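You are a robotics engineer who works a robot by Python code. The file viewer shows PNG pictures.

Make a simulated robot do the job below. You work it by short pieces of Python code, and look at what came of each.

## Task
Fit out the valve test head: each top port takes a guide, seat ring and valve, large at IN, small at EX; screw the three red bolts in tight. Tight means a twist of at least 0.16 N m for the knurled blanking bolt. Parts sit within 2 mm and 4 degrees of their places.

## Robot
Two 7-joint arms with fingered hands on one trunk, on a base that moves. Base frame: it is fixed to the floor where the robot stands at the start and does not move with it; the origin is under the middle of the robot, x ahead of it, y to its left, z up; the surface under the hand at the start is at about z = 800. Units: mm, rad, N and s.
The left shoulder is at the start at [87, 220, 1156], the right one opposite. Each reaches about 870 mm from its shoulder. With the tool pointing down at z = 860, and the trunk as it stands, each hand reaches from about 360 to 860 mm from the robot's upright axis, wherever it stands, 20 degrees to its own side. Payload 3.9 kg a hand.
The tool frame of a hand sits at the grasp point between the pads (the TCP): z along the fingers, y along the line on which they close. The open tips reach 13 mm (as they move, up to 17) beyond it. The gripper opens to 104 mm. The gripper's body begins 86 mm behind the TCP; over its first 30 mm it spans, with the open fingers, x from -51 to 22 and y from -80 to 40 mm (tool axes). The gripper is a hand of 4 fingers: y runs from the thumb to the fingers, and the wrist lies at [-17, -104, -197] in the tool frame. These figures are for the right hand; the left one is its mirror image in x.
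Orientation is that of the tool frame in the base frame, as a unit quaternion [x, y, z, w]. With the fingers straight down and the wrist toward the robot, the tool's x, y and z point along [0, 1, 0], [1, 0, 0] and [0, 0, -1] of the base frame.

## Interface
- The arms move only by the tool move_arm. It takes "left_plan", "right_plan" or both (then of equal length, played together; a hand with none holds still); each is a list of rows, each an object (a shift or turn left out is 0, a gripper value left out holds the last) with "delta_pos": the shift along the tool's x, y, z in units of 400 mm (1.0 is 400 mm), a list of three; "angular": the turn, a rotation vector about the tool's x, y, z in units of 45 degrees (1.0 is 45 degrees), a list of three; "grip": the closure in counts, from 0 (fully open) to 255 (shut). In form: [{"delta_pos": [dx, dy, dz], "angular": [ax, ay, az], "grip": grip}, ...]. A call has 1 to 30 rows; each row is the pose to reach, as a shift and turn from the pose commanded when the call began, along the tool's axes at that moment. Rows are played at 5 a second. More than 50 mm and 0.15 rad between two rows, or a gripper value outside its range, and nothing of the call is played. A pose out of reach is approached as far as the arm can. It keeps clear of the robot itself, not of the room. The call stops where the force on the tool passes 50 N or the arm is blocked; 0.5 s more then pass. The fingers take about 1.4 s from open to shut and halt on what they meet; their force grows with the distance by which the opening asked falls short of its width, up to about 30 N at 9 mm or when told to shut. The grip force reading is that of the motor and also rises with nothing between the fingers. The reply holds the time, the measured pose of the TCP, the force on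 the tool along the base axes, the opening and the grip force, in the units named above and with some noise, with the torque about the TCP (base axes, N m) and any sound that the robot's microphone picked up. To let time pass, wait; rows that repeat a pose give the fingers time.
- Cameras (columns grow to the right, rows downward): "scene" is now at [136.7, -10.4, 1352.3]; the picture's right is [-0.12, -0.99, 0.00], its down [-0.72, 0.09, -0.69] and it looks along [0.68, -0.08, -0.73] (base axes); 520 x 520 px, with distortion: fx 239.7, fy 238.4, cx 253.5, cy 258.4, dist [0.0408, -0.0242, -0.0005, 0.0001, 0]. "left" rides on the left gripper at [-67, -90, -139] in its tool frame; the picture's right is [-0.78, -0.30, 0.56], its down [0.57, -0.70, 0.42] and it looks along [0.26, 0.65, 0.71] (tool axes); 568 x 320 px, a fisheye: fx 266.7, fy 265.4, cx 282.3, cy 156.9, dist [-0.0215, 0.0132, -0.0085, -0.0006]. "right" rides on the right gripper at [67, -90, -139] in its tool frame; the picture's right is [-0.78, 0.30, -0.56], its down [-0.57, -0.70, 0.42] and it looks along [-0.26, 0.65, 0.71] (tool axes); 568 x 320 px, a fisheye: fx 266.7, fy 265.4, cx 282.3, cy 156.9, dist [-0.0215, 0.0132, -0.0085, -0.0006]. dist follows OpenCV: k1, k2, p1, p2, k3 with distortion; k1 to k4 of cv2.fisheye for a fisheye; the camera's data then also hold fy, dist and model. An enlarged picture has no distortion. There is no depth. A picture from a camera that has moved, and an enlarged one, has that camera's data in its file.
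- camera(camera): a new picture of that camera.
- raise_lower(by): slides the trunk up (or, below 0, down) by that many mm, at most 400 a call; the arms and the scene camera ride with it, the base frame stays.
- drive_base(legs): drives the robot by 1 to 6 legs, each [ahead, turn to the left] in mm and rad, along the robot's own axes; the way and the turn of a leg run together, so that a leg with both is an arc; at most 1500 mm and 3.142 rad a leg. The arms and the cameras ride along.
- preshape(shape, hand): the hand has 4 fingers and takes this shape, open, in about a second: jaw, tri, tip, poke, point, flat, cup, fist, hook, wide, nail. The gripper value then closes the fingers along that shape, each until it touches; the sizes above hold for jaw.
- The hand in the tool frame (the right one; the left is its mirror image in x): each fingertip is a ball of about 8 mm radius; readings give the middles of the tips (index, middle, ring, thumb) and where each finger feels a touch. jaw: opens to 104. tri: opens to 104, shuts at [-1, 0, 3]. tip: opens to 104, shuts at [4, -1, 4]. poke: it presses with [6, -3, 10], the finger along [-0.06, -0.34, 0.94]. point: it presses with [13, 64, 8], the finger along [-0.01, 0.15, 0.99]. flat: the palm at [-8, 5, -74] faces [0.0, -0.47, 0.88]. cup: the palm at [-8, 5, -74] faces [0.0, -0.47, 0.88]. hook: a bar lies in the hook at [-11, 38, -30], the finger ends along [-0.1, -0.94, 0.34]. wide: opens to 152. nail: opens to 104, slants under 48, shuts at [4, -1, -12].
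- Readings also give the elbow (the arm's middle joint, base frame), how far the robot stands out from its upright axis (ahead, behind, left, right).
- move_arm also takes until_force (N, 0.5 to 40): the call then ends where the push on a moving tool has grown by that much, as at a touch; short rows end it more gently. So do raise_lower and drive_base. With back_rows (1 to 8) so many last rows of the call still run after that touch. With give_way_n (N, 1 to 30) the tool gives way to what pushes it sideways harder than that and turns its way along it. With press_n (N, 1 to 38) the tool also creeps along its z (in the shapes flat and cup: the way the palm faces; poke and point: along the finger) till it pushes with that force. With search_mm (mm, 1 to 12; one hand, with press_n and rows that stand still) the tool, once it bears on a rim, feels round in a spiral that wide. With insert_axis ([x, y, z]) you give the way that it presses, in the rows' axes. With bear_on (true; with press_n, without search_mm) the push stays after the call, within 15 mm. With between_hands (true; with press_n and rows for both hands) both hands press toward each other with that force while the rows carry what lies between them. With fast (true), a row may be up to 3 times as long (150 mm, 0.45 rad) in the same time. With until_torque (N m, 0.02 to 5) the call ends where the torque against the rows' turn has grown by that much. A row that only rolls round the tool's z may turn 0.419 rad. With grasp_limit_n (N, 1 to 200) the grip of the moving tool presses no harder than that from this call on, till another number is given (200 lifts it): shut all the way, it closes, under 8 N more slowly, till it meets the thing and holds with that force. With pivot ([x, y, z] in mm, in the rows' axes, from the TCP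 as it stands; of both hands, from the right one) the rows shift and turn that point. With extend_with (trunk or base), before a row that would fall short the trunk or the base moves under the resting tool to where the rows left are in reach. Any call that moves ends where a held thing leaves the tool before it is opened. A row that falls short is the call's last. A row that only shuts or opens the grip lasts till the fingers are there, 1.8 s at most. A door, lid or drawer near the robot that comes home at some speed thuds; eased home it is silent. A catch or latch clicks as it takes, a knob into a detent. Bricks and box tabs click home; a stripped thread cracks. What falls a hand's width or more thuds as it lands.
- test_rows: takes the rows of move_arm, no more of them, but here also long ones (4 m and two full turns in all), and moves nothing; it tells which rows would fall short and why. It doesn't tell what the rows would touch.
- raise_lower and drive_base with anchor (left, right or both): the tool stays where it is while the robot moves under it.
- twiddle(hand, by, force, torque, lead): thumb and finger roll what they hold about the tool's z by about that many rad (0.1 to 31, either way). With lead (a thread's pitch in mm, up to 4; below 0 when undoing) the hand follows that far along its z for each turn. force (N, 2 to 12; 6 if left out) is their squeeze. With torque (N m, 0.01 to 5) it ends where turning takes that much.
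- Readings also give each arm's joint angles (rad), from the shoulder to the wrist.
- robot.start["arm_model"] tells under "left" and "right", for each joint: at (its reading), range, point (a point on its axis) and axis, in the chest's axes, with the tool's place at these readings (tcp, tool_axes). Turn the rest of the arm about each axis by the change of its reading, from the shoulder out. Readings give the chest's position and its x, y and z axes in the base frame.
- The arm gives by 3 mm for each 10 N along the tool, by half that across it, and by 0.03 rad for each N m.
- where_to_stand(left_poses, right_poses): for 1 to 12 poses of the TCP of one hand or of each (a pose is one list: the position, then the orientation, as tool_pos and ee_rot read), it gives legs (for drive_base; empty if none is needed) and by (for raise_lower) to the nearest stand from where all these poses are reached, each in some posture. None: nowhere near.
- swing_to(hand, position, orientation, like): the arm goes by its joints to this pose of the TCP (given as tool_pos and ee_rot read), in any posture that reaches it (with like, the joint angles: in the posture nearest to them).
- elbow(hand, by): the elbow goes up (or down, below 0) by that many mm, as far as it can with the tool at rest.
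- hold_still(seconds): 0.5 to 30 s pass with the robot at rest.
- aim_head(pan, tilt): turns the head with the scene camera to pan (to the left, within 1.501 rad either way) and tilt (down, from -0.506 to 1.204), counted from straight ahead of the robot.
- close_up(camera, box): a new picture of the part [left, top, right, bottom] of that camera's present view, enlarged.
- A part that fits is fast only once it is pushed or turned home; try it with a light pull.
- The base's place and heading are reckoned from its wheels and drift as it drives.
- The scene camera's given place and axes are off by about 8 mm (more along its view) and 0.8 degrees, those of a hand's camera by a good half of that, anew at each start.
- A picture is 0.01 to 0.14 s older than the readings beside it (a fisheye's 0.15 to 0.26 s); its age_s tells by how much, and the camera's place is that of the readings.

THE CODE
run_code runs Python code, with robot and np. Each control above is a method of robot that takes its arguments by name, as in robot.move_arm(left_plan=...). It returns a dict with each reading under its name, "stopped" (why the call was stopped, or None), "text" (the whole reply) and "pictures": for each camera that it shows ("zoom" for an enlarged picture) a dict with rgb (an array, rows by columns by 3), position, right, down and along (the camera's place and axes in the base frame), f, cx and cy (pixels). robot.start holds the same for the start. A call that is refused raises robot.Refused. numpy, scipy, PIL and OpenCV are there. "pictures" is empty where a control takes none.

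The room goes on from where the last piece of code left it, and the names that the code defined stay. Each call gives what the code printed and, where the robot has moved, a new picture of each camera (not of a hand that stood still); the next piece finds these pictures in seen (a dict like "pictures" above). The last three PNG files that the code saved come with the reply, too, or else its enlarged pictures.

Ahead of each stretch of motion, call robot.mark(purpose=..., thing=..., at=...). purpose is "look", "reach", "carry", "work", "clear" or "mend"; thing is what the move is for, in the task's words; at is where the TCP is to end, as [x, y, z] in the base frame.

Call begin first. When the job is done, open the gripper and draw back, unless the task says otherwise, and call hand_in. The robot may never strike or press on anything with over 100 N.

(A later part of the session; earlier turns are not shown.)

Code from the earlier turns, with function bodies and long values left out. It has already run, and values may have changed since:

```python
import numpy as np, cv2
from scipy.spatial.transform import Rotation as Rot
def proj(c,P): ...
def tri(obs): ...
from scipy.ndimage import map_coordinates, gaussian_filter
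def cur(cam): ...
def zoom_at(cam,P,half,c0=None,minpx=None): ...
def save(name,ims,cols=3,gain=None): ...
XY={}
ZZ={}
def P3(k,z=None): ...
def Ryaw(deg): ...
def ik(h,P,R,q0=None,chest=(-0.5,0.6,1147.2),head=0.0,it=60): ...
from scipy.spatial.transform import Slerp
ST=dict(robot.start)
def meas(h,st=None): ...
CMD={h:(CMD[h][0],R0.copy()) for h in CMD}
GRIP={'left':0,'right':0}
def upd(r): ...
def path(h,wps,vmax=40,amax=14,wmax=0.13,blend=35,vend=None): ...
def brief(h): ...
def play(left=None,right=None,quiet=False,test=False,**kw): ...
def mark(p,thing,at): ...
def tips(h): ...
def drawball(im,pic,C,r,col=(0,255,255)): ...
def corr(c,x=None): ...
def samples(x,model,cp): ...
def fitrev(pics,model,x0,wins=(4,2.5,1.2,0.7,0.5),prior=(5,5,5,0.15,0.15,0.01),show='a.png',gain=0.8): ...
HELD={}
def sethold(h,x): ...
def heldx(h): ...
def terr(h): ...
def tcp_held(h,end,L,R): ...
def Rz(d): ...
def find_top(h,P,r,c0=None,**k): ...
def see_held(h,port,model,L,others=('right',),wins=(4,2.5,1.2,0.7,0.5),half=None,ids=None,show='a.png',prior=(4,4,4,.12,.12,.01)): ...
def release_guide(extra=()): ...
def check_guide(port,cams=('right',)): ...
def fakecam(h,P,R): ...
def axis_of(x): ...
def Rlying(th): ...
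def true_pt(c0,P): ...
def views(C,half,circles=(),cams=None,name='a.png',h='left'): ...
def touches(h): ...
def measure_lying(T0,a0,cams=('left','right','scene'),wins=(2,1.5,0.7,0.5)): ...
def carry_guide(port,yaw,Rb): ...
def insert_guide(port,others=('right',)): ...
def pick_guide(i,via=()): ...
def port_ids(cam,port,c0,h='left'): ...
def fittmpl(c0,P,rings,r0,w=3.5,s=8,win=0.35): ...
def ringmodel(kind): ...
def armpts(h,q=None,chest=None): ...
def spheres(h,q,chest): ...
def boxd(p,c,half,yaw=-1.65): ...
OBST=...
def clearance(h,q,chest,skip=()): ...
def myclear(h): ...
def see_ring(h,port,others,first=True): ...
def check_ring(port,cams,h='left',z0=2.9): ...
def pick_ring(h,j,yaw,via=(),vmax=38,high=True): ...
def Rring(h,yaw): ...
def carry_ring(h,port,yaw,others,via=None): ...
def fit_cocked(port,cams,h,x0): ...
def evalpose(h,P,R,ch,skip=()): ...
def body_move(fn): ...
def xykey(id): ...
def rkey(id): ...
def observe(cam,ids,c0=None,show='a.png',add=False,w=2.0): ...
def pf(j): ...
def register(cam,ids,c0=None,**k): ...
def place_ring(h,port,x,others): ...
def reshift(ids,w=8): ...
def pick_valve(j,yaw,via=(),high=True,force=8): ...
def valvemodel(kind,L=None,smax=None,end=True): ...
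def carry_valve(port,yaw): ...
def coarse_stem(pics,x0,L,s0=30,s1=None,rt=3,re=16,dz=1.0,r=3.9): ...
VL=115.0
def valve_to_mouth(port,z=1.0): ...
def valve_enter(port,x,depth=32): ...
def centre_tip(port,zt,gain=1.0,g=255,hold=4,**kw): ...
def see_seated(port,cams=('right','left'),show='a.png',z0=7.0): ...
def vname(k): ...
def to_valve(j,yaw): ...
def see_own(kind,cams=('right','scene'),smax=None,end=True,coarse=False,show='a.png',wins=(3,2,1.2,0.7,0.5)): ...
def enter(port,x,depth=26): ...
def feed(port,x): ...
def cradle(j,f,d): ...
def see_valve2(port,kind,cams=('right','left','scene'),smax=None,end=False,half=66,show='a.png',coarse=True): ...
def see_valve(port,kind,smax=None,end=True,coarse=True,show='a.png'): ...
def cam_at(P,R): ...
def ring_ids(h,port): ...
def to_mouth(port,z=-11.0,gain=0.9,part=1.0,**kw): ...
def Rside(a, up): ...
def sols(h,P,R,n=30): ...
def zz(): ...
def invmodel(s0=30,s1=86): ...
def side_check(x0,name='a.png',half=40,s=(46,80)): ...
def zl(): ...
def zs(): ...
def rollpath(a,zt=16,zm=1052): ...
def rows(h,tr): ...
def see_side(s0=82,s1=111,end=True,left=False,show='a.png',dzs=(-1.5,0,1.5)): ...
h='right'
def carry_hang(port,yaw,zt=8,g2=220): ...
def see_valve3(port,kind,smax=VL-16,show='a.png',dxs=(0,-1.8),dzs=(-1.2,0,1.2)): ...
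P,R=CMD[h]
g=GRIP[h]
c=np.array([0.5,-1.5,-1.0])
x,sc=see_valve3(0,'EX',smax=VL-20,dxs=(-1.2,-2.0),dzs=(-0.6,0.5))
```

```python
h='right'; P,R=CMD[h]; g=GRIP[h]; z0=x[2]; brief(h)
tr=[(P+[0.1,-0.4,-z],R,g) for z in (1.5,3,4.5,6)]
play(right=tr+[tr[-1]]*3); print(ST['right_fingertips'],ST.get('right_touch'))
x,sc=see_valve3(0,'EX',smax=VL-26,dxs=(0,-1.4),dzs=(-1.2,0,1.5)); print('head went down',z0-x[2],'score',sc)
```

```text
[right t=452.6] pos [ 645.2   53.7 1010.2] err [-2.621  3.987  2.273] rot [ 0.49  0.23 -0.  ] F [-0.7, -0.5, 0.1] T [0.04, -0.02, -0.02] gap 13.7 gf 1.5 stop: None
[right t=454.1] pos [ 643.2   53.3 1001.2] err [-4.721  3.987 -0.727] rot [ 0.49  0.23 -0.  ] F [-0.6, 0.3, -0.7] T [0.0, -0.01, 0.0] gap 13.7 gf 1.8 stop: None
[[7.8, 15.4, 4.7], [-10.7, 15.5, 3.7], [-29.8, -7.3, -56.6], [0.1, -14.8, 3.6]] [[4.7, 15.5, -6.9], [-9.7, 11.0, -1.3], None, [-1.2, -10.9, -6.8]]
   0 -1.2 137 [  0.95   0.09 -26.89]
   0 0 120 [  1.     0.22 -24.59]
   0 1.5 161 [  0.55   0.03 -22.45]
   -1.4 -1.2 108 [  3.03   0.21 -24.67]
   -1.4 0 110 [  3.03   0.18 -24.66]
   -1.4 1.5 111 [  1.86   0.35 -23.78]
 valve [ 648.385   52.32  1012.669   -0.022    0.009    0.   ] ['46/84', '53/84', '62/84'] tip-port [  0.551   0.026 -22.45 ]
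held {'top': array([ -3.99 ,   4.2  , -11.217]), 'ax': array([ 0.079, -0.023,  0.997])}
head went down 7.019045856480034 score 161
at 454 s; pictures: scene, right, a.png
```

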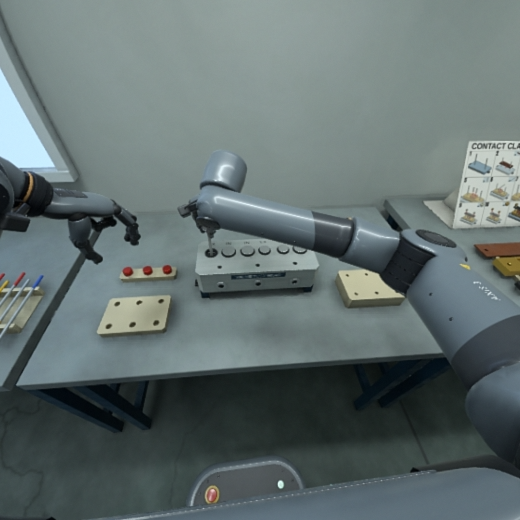

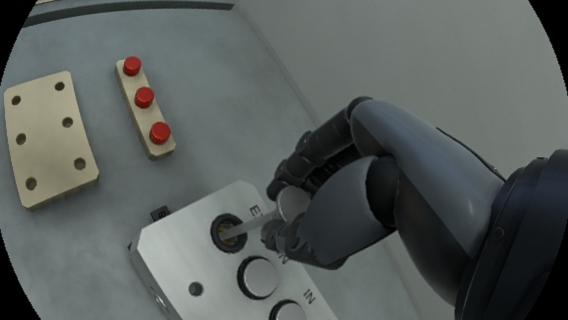

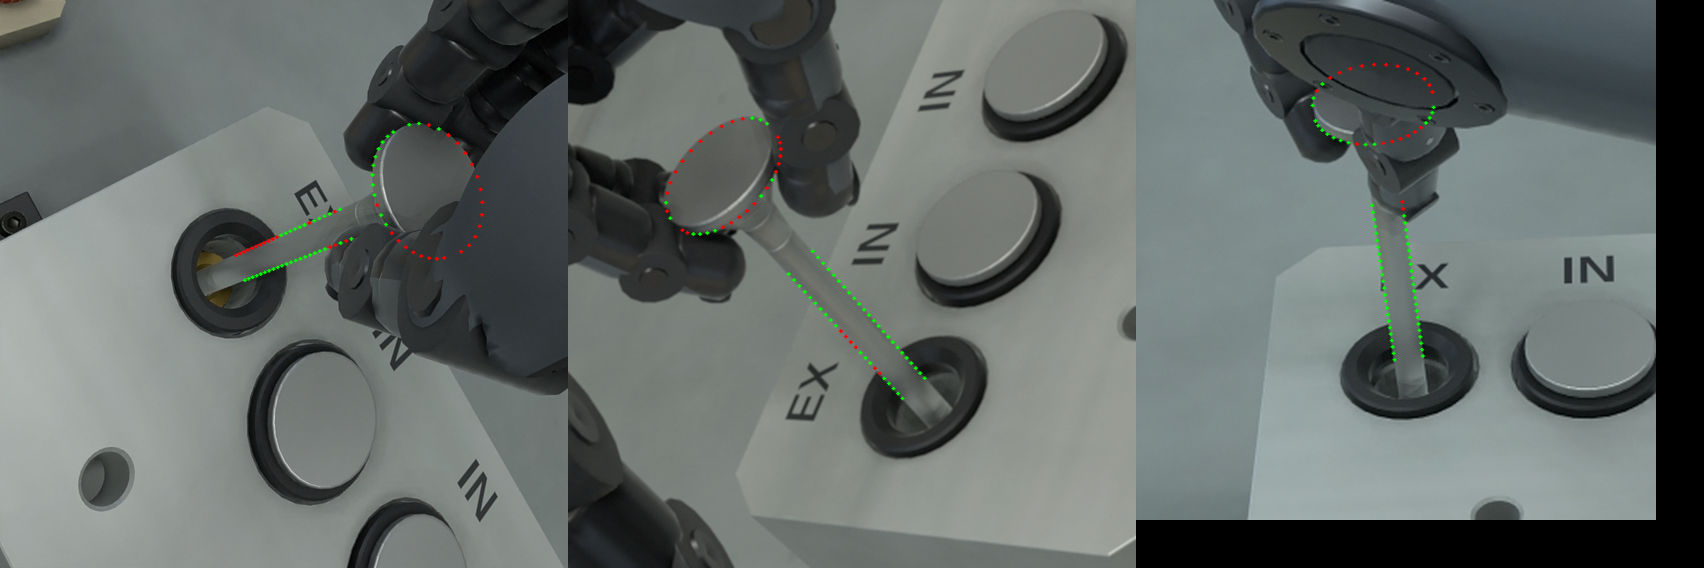

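```python
P,R=CMD[h]; g=GRIP[h]; z0=x[2]; HELD[h]['top']=np.array([-3.6,3.0,-10.2])
tr=[(P+np.r_[np.array([-1.7,0.5])*min(1,z/8),-z],R,g) for z in (2.5,5.5,9,12)]
play(right=tr+[tr[-1]]*3); print(ST['right_fingertips'],ST.get('right_touch'))
x,sc=see_valve3(0,'EX',smax=VL-38,dxs=(0.8,-1.0),dzs=(-1.2,0.3,1.6)); print('head went down',z0-x[2],'score',sc)
if z0-x[2]>9.5 and sc>135 and ST['right_finger_force']>1: feed(0,x)
```

```text
[right t=455.6] pos [641.6  53.  991.8] err [-4.621  3.187  1.873] rot [0.52 0.08 0.  ] F [-0.5, 0.2, -0.3] T [-0.01, 0.02, 0.02] gap 13.7 gf 2.2 stop: None
[[7.8, 15.4, 4.7], [-10.7, 15.5, 3.7], [-29.8, -7.3, -56.6], [0.1, -14.8, 3.6]] [[4.8, 15.8, -6.6], [-9.0, 11.6, -0.8], None, [-0.3, -11.0, -7.3]]
   0.8 -1.2 101 [ -5.25  -0.54 -32.03]
   0.8 0.3 113 [ -7.3   -0.31 -31.35]
   0.8 1.6 119 [ -7.24  -0.13 -31.47]
   -1.0 -1.2 103 [ -5.4   -0.32 -32.44]
   -1.0 0.3 101 [ -5.12  -0.6  -31.84]
   -1.0 1.6 106 [ -4.67  -1.06 -30.41]
 valve [ 647.323   52.494 1003.305   -0.081    0.006    0.   ] ['35/84', '29/84', '55/84'] tip-port [ -7.237  -0.133 -31.468]
held {'top': array([ -3.826,   4.897, -11.259]), 'ax': array([ 0.104, -0.076,  0.992])}
head went down 9.3633133915705 score 119
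at 456 s; pictures: scene, right, a.png
```

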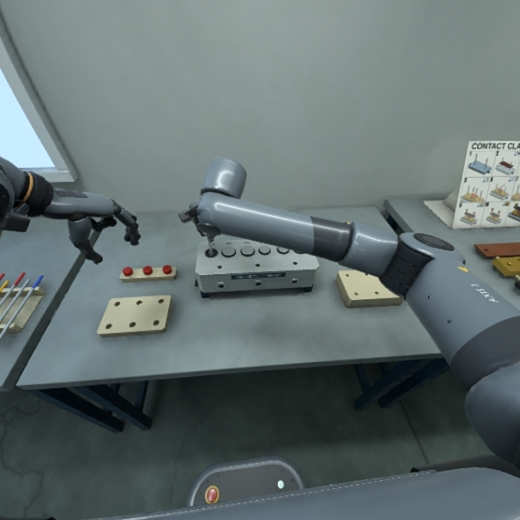

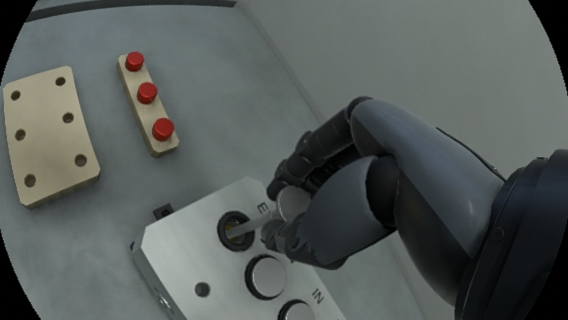

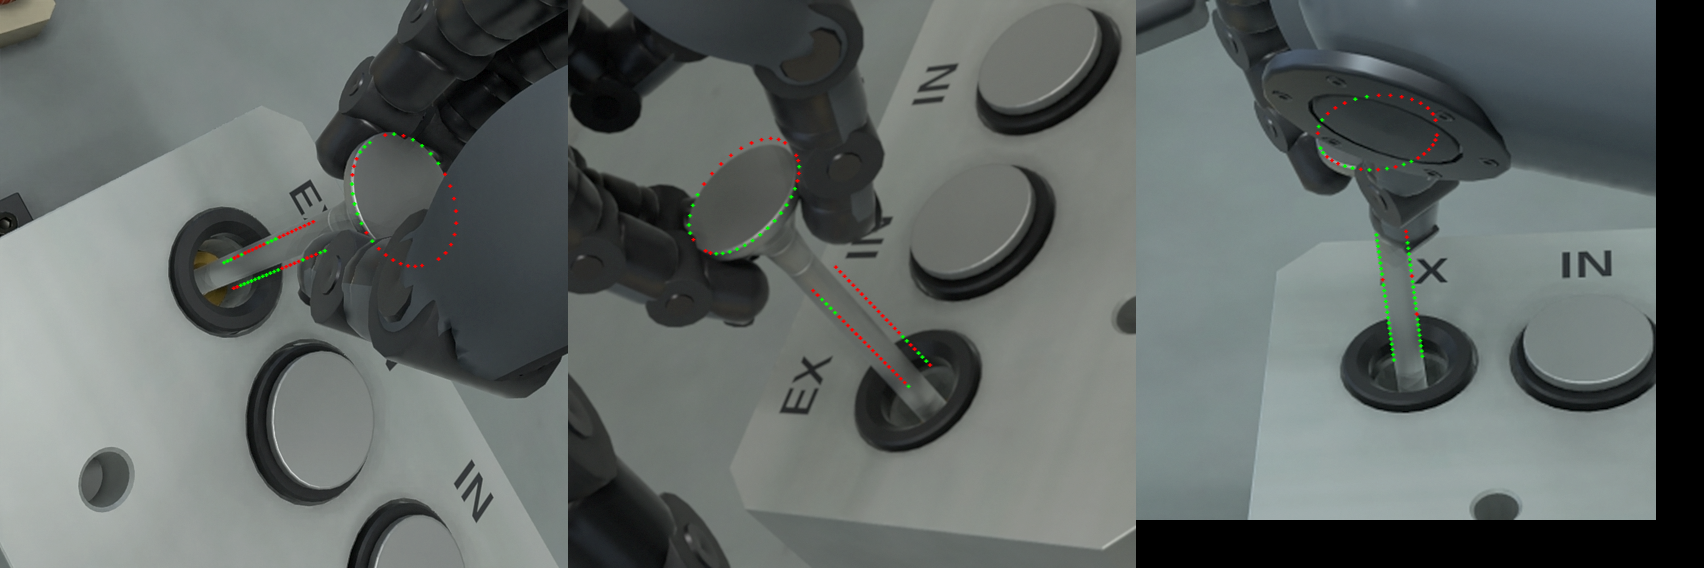

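```python
Pp=P3(('port',0)); sethold(h,np.r_[Pp[:2]+[0.8,0],1001.0,-0.006,0,0])
x,sc=see_valve3(0,'EX',smax=VL-38,dxs=(0.6,-0.6),dzs=(-0.7,0.7)); print('head went down',z0-x[2],'score',sc)
if z0-x[2]>9.5 and sc>135 and np.hypot(*(x[:3]+axis_of(x)*VL-Pp)[:2])<1.5: feed(0,x)
```

```text
held {'top': array([-2.326,  4.168, -9.046]), 'ax': array([ 0.064, -0.012,  0.998])}
   0.6 -0.7 160 [  0.6   -0.06 -33.07]
   0.6 0.7 163 [  0.56  -0.06 -33.05]
   -0.6 -0.7 141 [ -0.34   0.62 -36.49]
   -0.6 0.7 164 [  0.6   -0.06 -33.05]
 valve [ 647.014   53.499 1002.095   -0.01    -0.002    0.   ] ['42/84', '64/84', '58/84'] tip-port [  0.603  -0.064 -33.052]
held {'top': array([ -2.722,   5.088, -10.112]), 'ax': array([ 0.064, -0.017,  0.998])}
head went down 10.574021528321168 score 164
[right t=459.1] pos [640.2  53.5 938.9] err [-4.964  3.769  2.273] rot [0.52 0.08 0.  ] F [0.5, 0.7, 1.0] T [0.0, -0.03, 0.01] gap 43.8 gf 0.0 stop: None
[[10.5, 30.4, 4.6], [-11.7, 29.9, 3.9], [-29.9, -6.8, -53.8], [0.8, -30.6, 2.8]]
seated 0 [-0.017  0.039  6.707] slope [ 0.019 -0.014] ['34/36', '36/36']
at 459 s; pictures: scene, right, a.png, b.png
```

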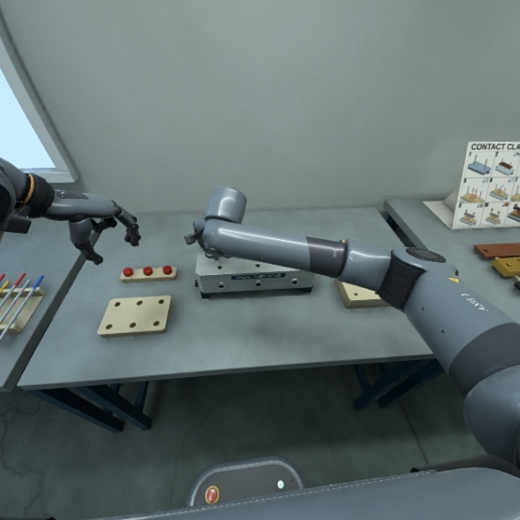

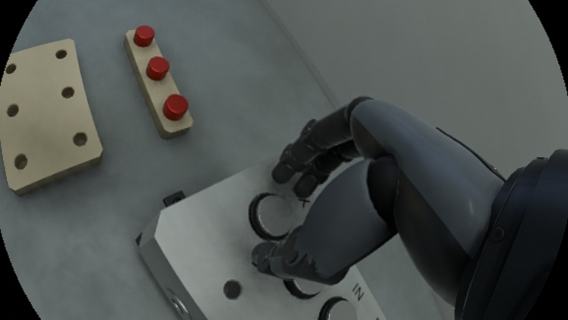

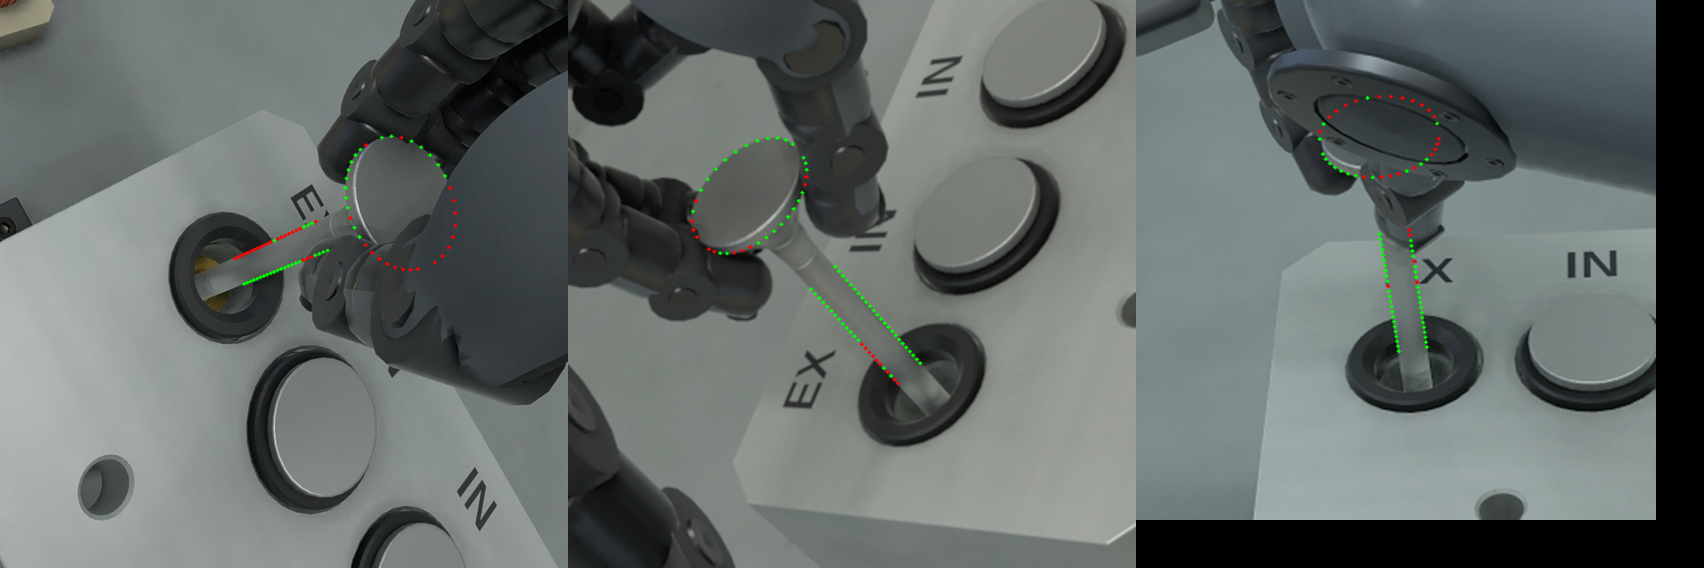

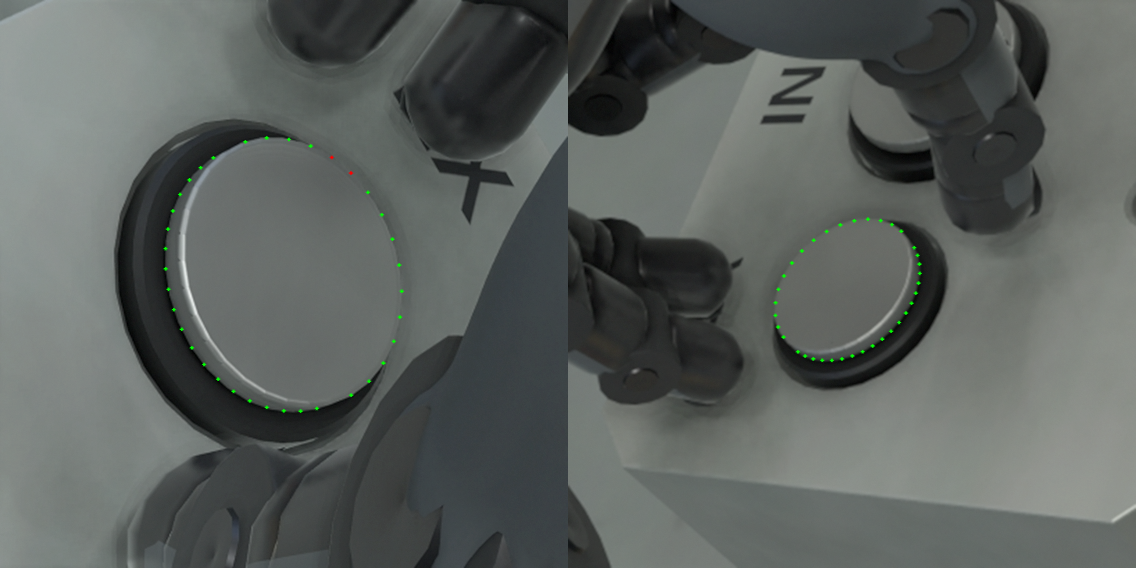

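```python
ims=[]; pics={}
for c in ('right','left','scene'):
    k=register(c,[('hole',j) for j in range(3 if c!='right' else 1)],verbose=False)
    pics[c]=zoom_at(c,P3(('bolt',2))+[0,0,-9],24,k,minpx=12); ims.append(pics[c]['rgb'])
ims.append(zoom_at('right',P3(('hole',0))+[0,0,-5],16)['rgb']); ims.append(zoom_at('left',P3(('hole',0))+[0,0,-3],16,minpx=12)['rgb']); ims.append(zoom_at('right',P3(('bolt',1))+[0,0,-9],24)['rgb'])
save('a.png',ims,3,gain=0.7)
print([P3(('bolt',j)).round(1) for j in range(3)],[P3(('hole',j)).round(1) for j in range(3)])
```

```text
[array([680. , 322.7, 837.5]), array([678.1, 262.8, 837.5]), array([676.1, 202.6, 837.5])] [array([588.6,  30.1, 919.1]), array([585.2, -74.8, 919.1]), array([ 581.9, -179.9,  919.1])]
at 459 s; pictures: a.png
```

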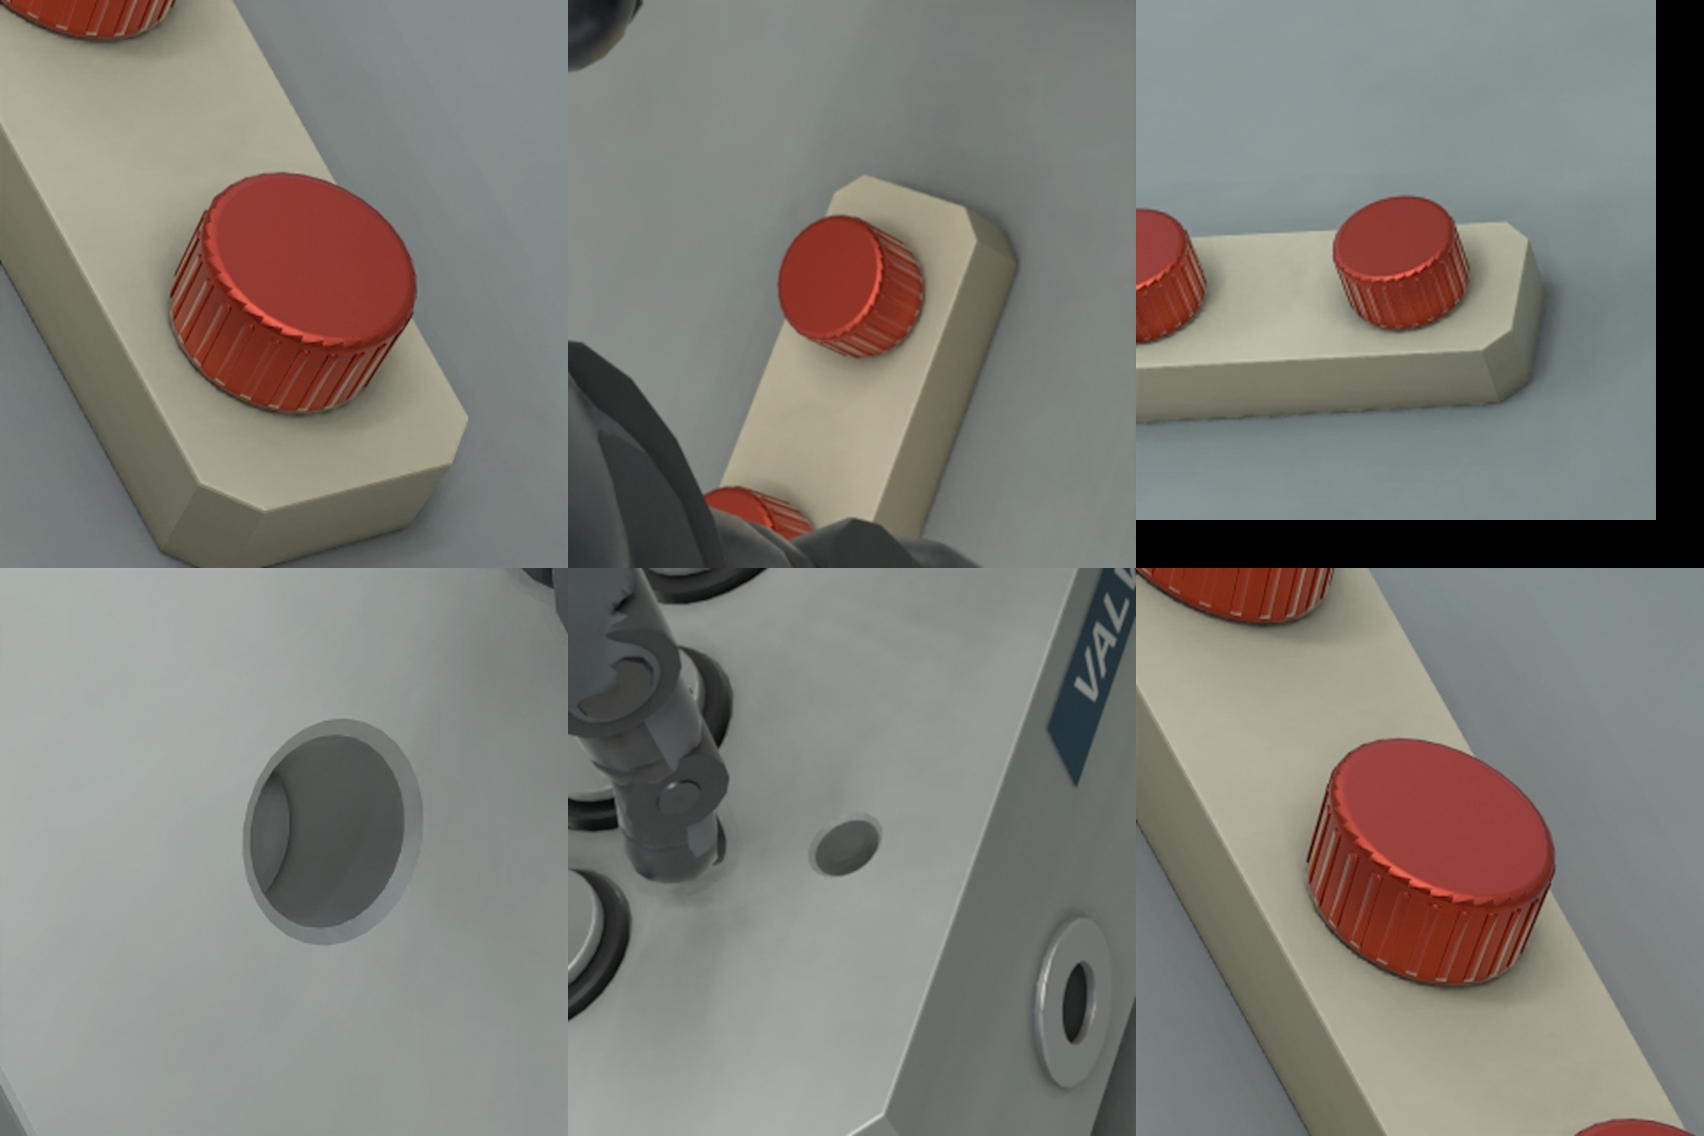

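```python
def boltmodel(r=13.7,H=16.0,end=False,shank=None):
    M=[dict(t='circ',s=0.7,r=r-0.35,arc='far',pol=-1,thr=0.15,cap=0.8,span=82,n=18,mode='red'),
       dict(t='side',s=(3,H-2.5),r=r,n=6,pol=-1,thr=0.15,cap=0.8,mode='red'),
       dict(t='circ',s=H-0.6,r=r-0.3,arc='near',pol=-1,thr=0.15,cap=0.8,span=78,n=18,mode='red',end=end)]
    return M+(shank or [])
pp=list(pics.values())
for r_ in (13.3,13.7,14.0,14.3):
    x,sd,stats,ims=fitrev(pp,boltmodel(r_,17,end=True),np.r_[P3(('bolt',2)),0,0,0],wins=(2,1.2,0.7,0.5),prior=(3,3,3,.005,.005,3),show=None); print(r_,x,stats)
x,sd,stats,ims=fitrev(pp,boltmodel(13.9,17,end=True),np.r_[P3(('bolt',2)),0,0,0],wins=(2,1.2,0.7,0.5),prior=(3,3,3,.005,.005,3),show='a.png')
print('rack corner',tri([(corr(pp[0]),(264,511)),(corr(pp[2]),(1512-1136,331))]))
```

```text
13.3 [676.57  203.033 837.401  -0.001   0.      1.588] ['33/48', '43/48', '44/48']
13.7 [676.577 203.219 836.737   0.      0.      0.311] ['44/48', '46/48', '35/48']
14.0 [676.63  203.13  836.293   0.001   0.     -0.763] ['35/48', '38/48', '36/48']
14.3 [677.486 203.562 834.975   0.     -0.     -1.377] ['29/48', '28/48', '31/48']
rack corner (array([661.571, 178.348, 818.608]), [0.2, 0.2])
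at 459 s; pictures: a.png
```

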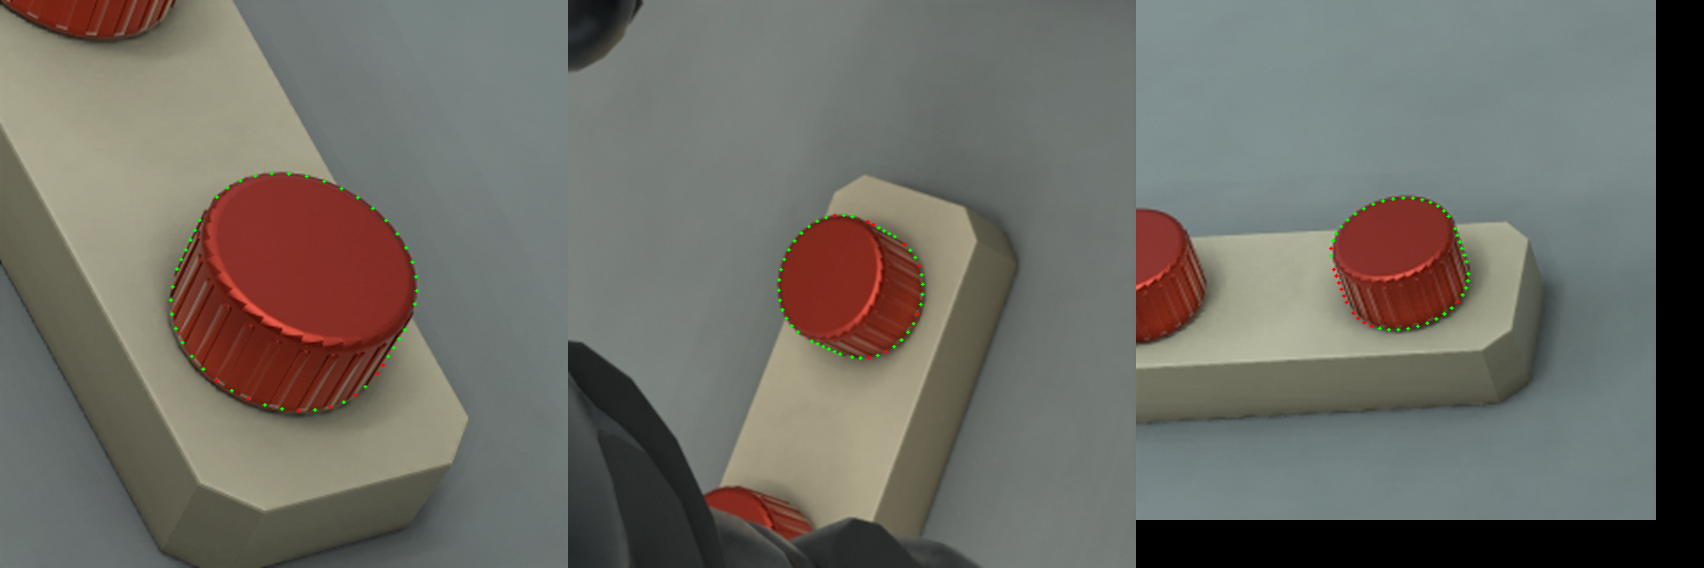

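```python
ZZ['bolt']=837.1; XY['bolt',2]=np.array([676.55,203.1]); BH=18.0
BC=np.array([-4.3,-0.8,-3.6])      # bolt top in the left tool frame
P,R=CMD['right']; PV=np.array([612,-335,992.]); RV=Ryaw(64)@Rot.from_rotvec([-np.radians(28),0,0]).as_matrix(); print(RV[:,2])
c0=cur('right'); Pr,Rr=meas('right'); c=dict(c0); M=RV@Rr.T; c['position']=PV+M@(np.array(c0['position'])-Pr)
for k in ('right','down','along'): c[k]=M@np.array(c0[k])
print(c['position'],proj(c,[P3(('hole',j))+[0,0,dz] for j in range(3) for dz in (0,60)]).round().tolist())
trR=path('right',[(P+[0,-8,55],R,GRIP['right']),(PV+[0,60,18],Slerp([0,1],Rot.from_matrix([R,RV]))(0.85).as_matrix(),150),(PV,RV,150)],vmax=38,amax=12,blend=35)
print(len(trR),play(right=trR,test=True).split('\n')[0])
q=np.array(ST['right_joint angles']); ch=np.array(ST['chest position']); cl=[]
for w in trR: q,e=ik('right',w[0],w[1],q,chest=ch); cl.append(clearance('right',q,ch)[0])
print(cl,q.round(2))
```

```text
[ 0.206  0.422 -0.883]
[ 489.047 -435.587 1075.609] [[179.0, 74.0], [197.0, 47.0], [178.0, 99.0], [199.0, 66.0], [177.0, 139.0], [204.0, 98.0]]
15 every row is in reach
[28, 48, 71, 74, 73, 71, 70, 68, 67, 74, 66, 57, 48, 43, 41] [ 0.51  1.25 -0.35  1.42  2.32 -1.12 -1.2 ]
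at 459 s; pictures: scene
```

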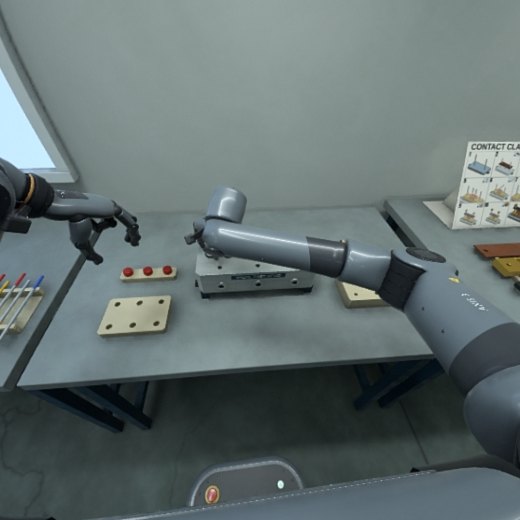

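```python
OBST['head']=(np.array([627,-75.3,861.]),np.array([68.,172,66]),-1.65); OBST.pop('valves',None); OBST['vrack']=(np.array([548,-416,823.]),np.array([65.,90,23]),-1.65)
Bp=P3(('bolt',2)); RB=Ryaw(-15); tgt=Bp-RB@BC
mark('reach','red bolt',tgt)
upd(robot.preshape(shape='tip',hand='left')); GRIP['left']=0
e=terr('left')*[0.7,0.7,0]
trL=path('left',[(tgt+[0,0,75]-e,RB,140),(tgt+[0,0,27]-e,RB,143)],vmax=30,amax=9,blend=35)
trL=[(CMD['left'][0],CMD['left'][1],g) for g in (20,)]+trL
q=np.array(ST['left_joint angles']); cl=[]
for w in trL: q,e_=ik('left',w[0],w[1],q,chest=ch); cl.append(clearance('left',q,ch))
print(len(trL),min(cl))
t=play(left=trL,right=trR,test=True); assert 'every row is in reach' in t,t
play(left=trL+[trL[-1]]*3,right=trR); print(ST['left_fingertips'],myclear('left'),myclear('right'))
def see_bolt_rack(j,show='a.png',cams=('left','scene')):
    Bp=P3(('bolt',j)); pp=[]
    for c in cams:
        k=cur(c) if c=='left' else register(c,[('hole',i) for i in range(3) if i not in BOLTED],verbose=False)
        pp.append(zoom_at(c,Bp+[0,0,-5],36,k))
    x,sd,stats,ims=fitrev(pp[:1],boltmodel(13.5,BH),np.r_[Bp,0,0,0],wins=(3,2,1.2,0.7,0.5),prior=(3,3,0.15,.003,.003,.01),show=None)
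    out=[]
    for p in pp:
        im=(255*(p['rgb']/255.)**0.7).astype('u1').copy()
        for t in tips('left')[[0,3]]: drawball(im,p,t,8)
        for uv in proj(corr(p),samples(x,boltmodel(13.5,BH),corr(p)['position'])[0]): cv2.circle(im,(int(uv[0]),int(uv[1])),1,(0,255,0),-1)
        out.append(im)
    save(show,out); P,R=meas('left'); print('bolt',x[:3],'d',x[:3]-Bp,stats,'in tool',CMD['left'][1].T@(x[:3]-P)); return x
BOLTED=set()
xb=see_bolt_rack(2)
```

```text
14 (51, 'hand', 'bolts')
[left t=463.9] pos [678.2 207.9 862.7] err [-2.196  0.224  2.2  ] rot [-0.28  0.36  0.21] F [-0.1, -0.8, -0.4] T [-0.01, -0.02, 0.01] gap 44.7 gf 0.1 stop: None
[right t=463.9] pos [ 607.3 -331.9  991.4] err [-4.7  3.1 -0.6] rot [ 0.13 -0.13  0.12] F [0.1, 0.0, -0.2] T [-0.01, -0.01, -0.03] gap 43.4 gf 0.0 stop: None
[[-8.5, 29.1, 4.1], [10.2, -3.0, -45.3], [29.5, -6.9, -54.2], [1.2, -31.0, 3.0]] (52, 'hand', 'rack') (117, 'hand', 'vrack')
bolt [676.409 203.283 837.089] d [-0.141  0.183 -0.011] ['34/48'] in tool [-4.923 -0.535 25.611]
at 464 s; pictures: scene, right, left, a.png
```

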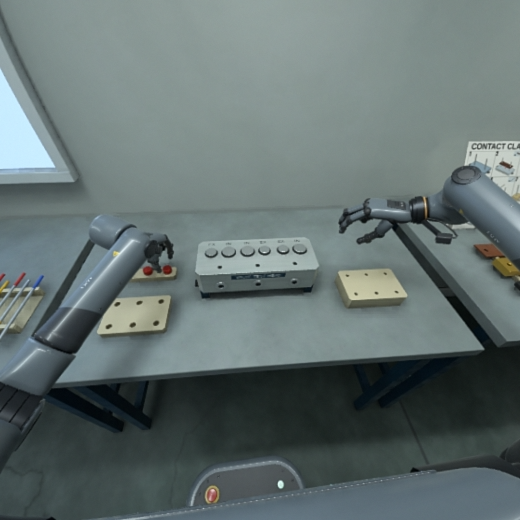

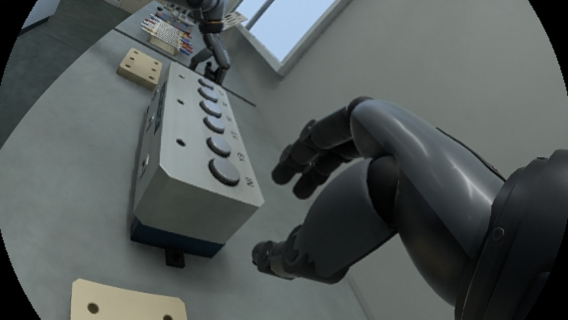

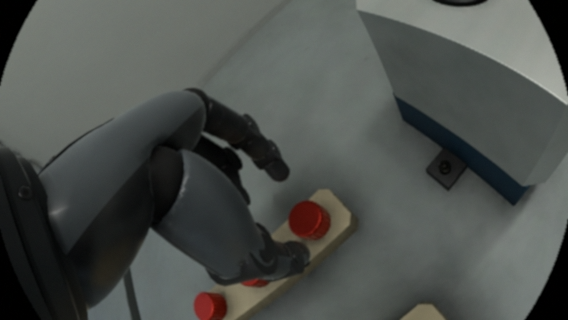

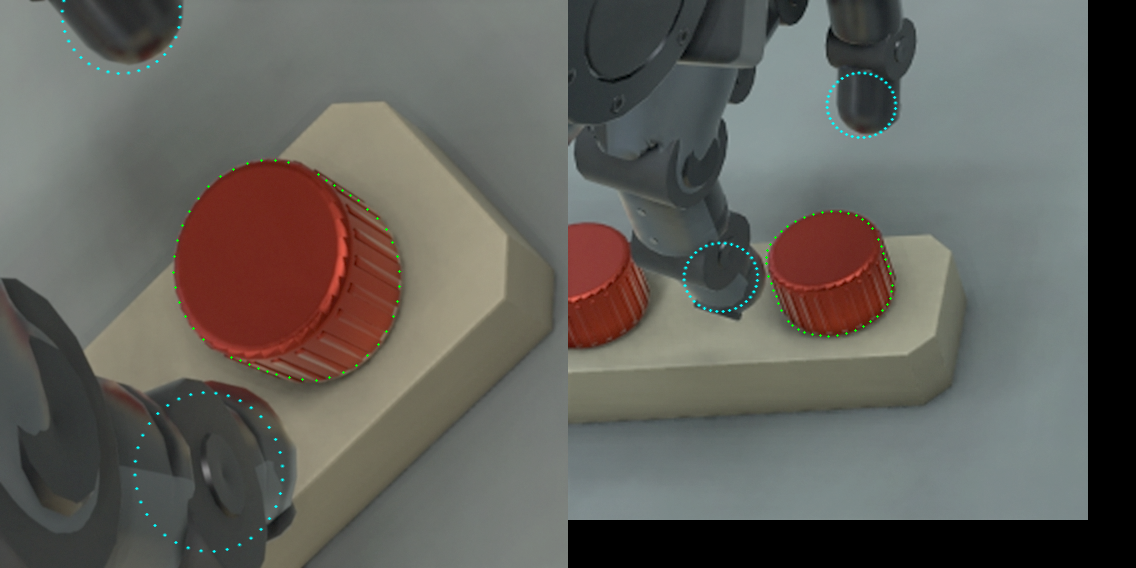

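```python
def grip_bolt(xb,force=8):
    h='left'; P,R=CMD[h]; d=xb[:3]-(meas(h)[0]+R@BC); d[:2]*=0.7; P1=P+d
    tr=[(P1+[0,0,z],R,g) for z,g in ((23,143),(15,143),(8,146),(3,152),(0.5,158),(0,160),(0,160))]
    play(left=tr,grasp_limit_n=force); off=R.T@(xb[:3]-meas(h)[0])-BC; print('off',off,ST['left_fingertips'])
    c=R@(off*[0.5,0.5,0.6]) if np.abs(off).max()>1.0 else np.zeros(3)
    assert np.abs(off).max()<3
    play(left=[(P1+c,R,205),(P1+c,R,255)]+[(P1+c,R,255)]*2); print('in tool',R.T@(xb[:3]-meas(h)[0]),ST['left_fingertips'],ST.get('left_touch'))
grip_bolt(xb)
xb2=see_bolt_rack(2)
```

```text
[left t=465.9] pos [678.2 207.7 833.8] err [-2.262  0.493  2.511] rot [-0.28  0.36  0.21] F [-0.3, 0.2, 0.0] T [0.01, 0.01, 0.0] gap 38.5 gf 0.0 stop: None
off [-0.43   0.213  0.311] [[-9.2, 26.0, 3.8], [10.9, -2.6, -46.5], [29.5, -6.9, -54.2], [-0.5, -27.9, 3.1]]
[left t=467.7] pos [678.  207.8 833.8] err [-2.462  0.593  2.511] rot [-0.28  0.36  0.21] F [-0.7, 0.6, -0.1] T [-0.01, -0.02, 0.0] gap 22.9 gf 7.8 stop: None
in tool [-4.775 -0.368 -3.289] [[-7.5, 16.8, 4.8], [11.3, -2.7, -54.0], [29.7, -7.0, -62.0], [0.5, -19.3, 2.0]] [[-6.6, 12.7, 3.5], None, None, [-0.9, -13.7, 2.4]]
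bolt [678.003 203.366 837.12 ] d [1.453 0.266 0.02 ] ['24/48'] in tool [-4.282  1.151 -3.32 ]
at 468 s; pictures: scene, left, a.png
```

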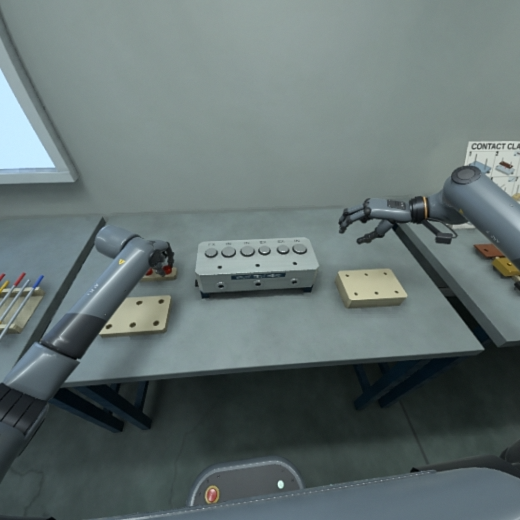

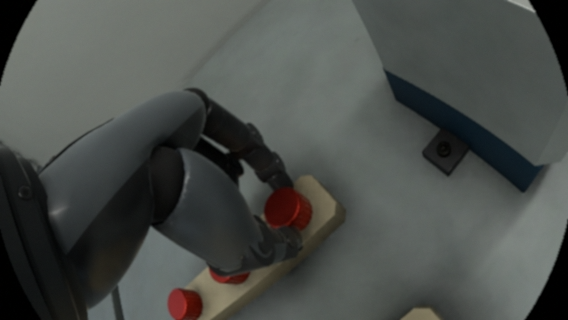

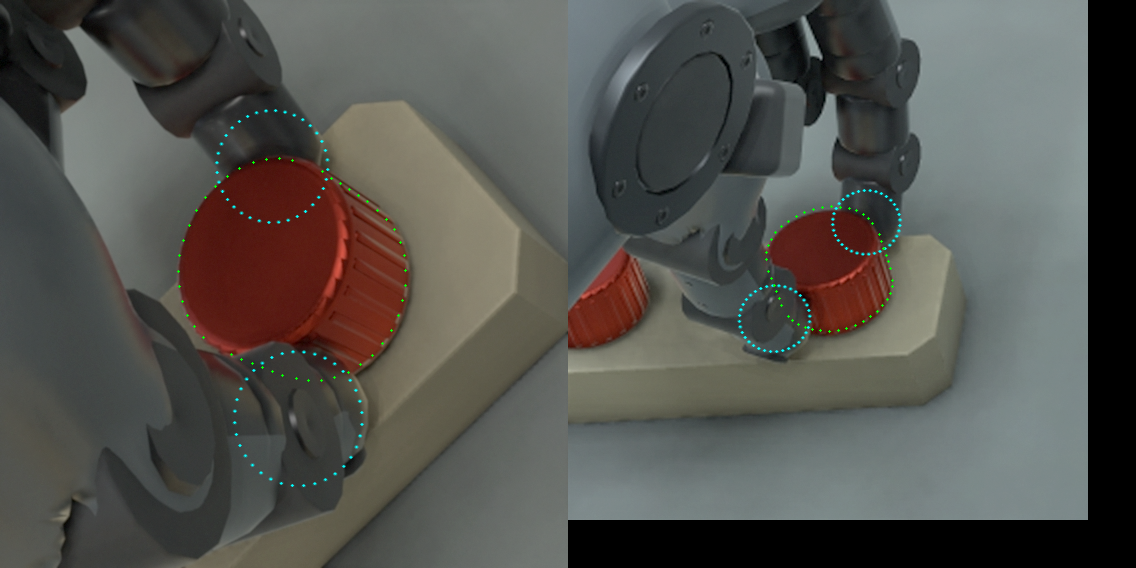

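```python
h='left'; BL=35.0
def carry_bolt(j,yaw,zt=11):
    h='left'; Hp=P3(('hole',j),ZZ['port']); P,R=CMD[h]; R1=Ryaw(yaw)
    HELD[h]=dict(top=np.array([-4.3,0.0,-3.4]),ax=np.array([0,0,1.]))
    hov=tcp_held(h,Hp+[0,0,zt],BL,R1)-terr(h)*[0.7,0.5,1]
    mark('carry','red bolt',Hp+[0,0,26])
    u=hov-P; u[2]=0; u/=np.linalg.norm(u)
    pre=[(P+[0,0,z],R,255) for z in (3,9,18)]
    keep=CMD[h]; CMD[h]=(pre[-1][0],R)
    tr=path(h,[(np.r_[P[:2],994],),(hov-u*30+[0,0,26],R1),(hov,R1)],vmax=40,amax=11,blend=34); CMD[h]=keep
    tr=pre+tr; q=np.array(ST['left_joint angles']); ch=np.array(ST['chest position']); cl=[]
    for w in tr[3:]: q,e_=ik(h,w[0],w[1],q,chest=ch); cl.append(clearance(h,q,ch))
    print(len(tr),min(cl),q.round(2))
    t=play(left=tr,test=True); assert 'every row is in reach' in t,t
    r=play(left=tr+[tr[-1]]*4); print(ST['left_fingertips'],r.get('left_touch')); assert not r['stopped']
carry_bolt(2,-25)
x0=heldx('left'); cs={}
for c in ('left','right','scene'):
    cs[c]=register(c,[('hole',i) for i in range(3)])
pics=[zoom_at(c,x0[:3]+[0,0,-26],34,cs[c]) for c in cs]
save('a.png',[p['rgb'] for p in pics],gain=0.7); print(x0)
```

```text
21 (48, 'hand', 'bolts') [ 0.95  0.02 -0.87  1.44  0.34 -1.43  0.77]
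[left t=472.8] pos [ 583.8 -176.7  965.7] err [-1.673 -0.445  5.458] rot [-0.38  0.17 -0.  ] F [-0.3, 0.2, -0.4] T [0.0, 0.01, 0.04] gap 23.1 gf 8.3 stop: None
[[-7.5, 16.8, 4.8], [11.2, -1.4, -56.5], [30.3, -3.2, -64.1], [-0.2, -19.9, 3.0]] [[-6.9, 11.7, 3.7], None, None, [-1.0, -14.1, 4.2]]
 reg left [-0.04  0.19 -0.04] [ 0.6  0.1 -0.1] {'h2': 0.1}
 reg right [-0.13 -0.11 -0.06] [-0.2  0.3 -0.1] {'h2': 0.4}
scene no features
[ 581.983 -180.597  969.1      0.       0.       0.   ]
at 473 s; pictures: scene, left, a.png
```

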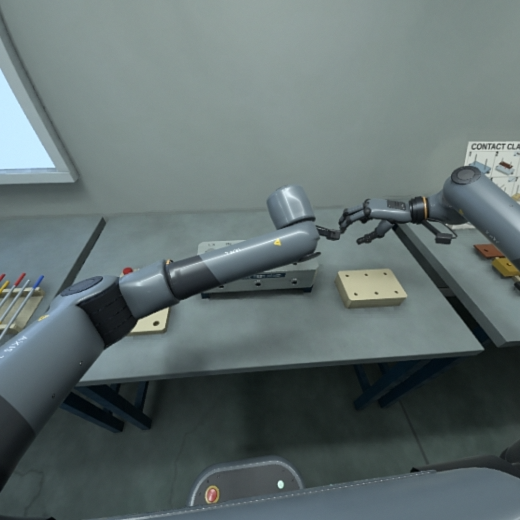

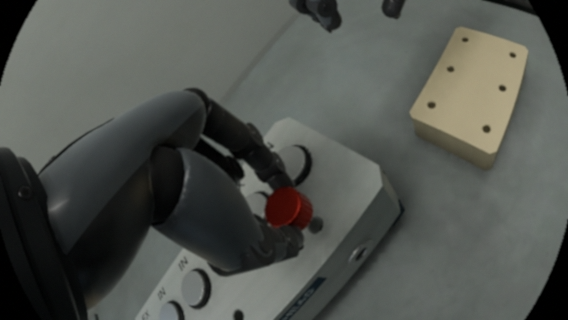

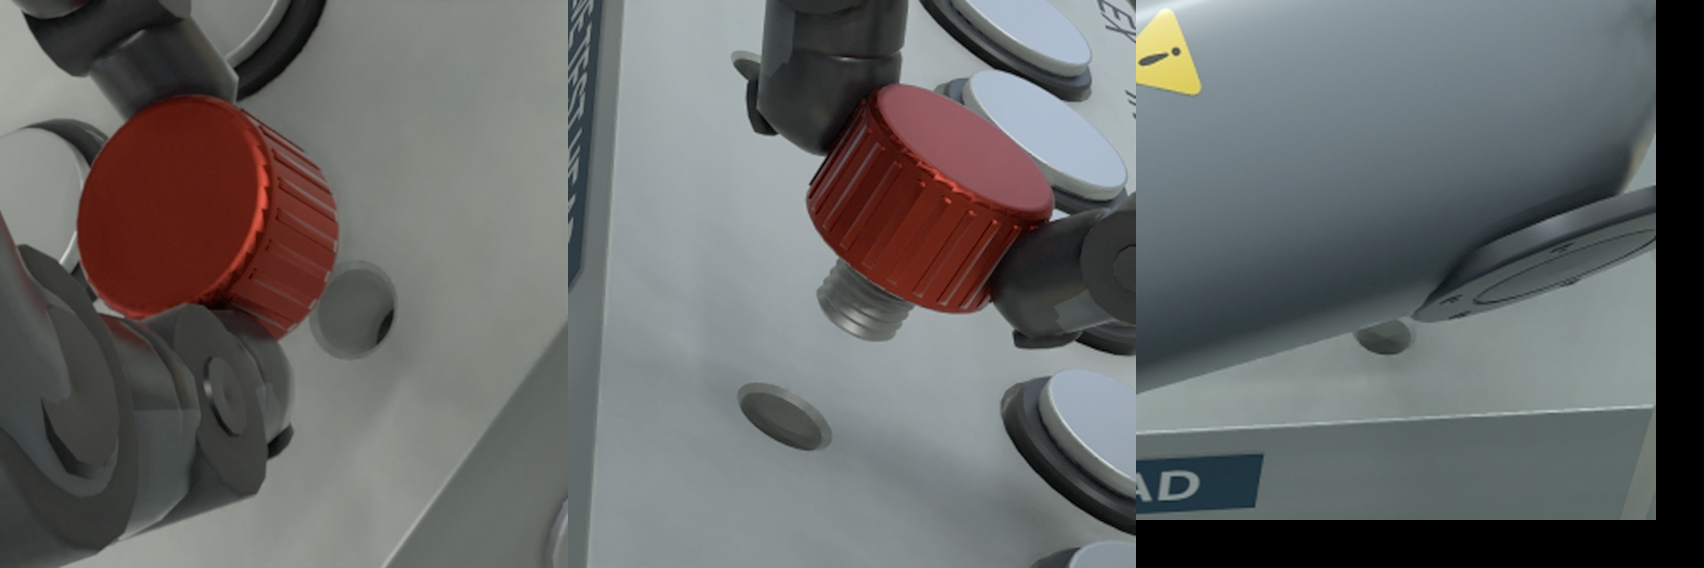

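```python
pp=pics[:2]
x,sd,stats,ims=fitrev(pp,boltmodel(13.5,BH),x0,wins=(3,2,1.2,0.7,0.5),prior=(3,3,3,.05,.05,.01),show=None); print(x,stats,x[:3]-P3(('hole',2),ZZ['port']))
z=zoom_at('right',x[:3]+axis_of(x)*25,12,cs['right'],minpx=12)
im=(255*(z['rgb']/255.)**0.8).astype('u1').copy(); c=corr(z); u=axis_of(x); v=c['position']-x[:3]; v-=u*(v@u); v/=np.linalg.norm(v); n=np.cross(u,v)
for s in range(18,34,2):
    for off,col in ((7.5*n,(255,255,0)),(-7.5*n,(255,255,0)),(5.7*v,(0,255,255))):
        uv=proj(c,x[:3]+u*s+off)[0]; cv2.circle(im,(int(uv[0]),int(uv[1])),2,col,-1)
        if off@n>1: cv2.putText(im,str(s),(int(uv[0])+4,int(uv[1])+4),0,0.4,col,1)
save('a.png',ims+[im])
S=np.arange(21,31,0.05); prof=0
for a in (-0.4,-0.2,0,0.2,0.4):
    uv=proj(c,[x[:3]+u*s+5.5*(v*np.cos(a)+n*np.sin(a)) for s in S]); prof=prof+map_coordinates(gaussian_filter(z['rgb'].mean(2),1),uv[:,::-1].T,order=1)
print(np.round(prof[::4]/5))
```

```text
[ 581.121 -181.105  969.6      0.015    0.005    0.   ] ['30/48', '38/48'] [-0.811 -1.25  49.447]
[ 34.  37.  44.  45.  34.  27.  30.  36.  39.  36.  33.  34.  36.  40.  44.  47.  48.  46.  44.  45.  49.  54.  60.  64.  62.  55.  55.  67.  78.  84.  89.  94.  95.
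  83.  67.  70.  86.  96. 100. 103. 105. 104.  93.  86.  97. 117. 125. 127. 127. 127.]
at 473 s; pictures: a.png
```

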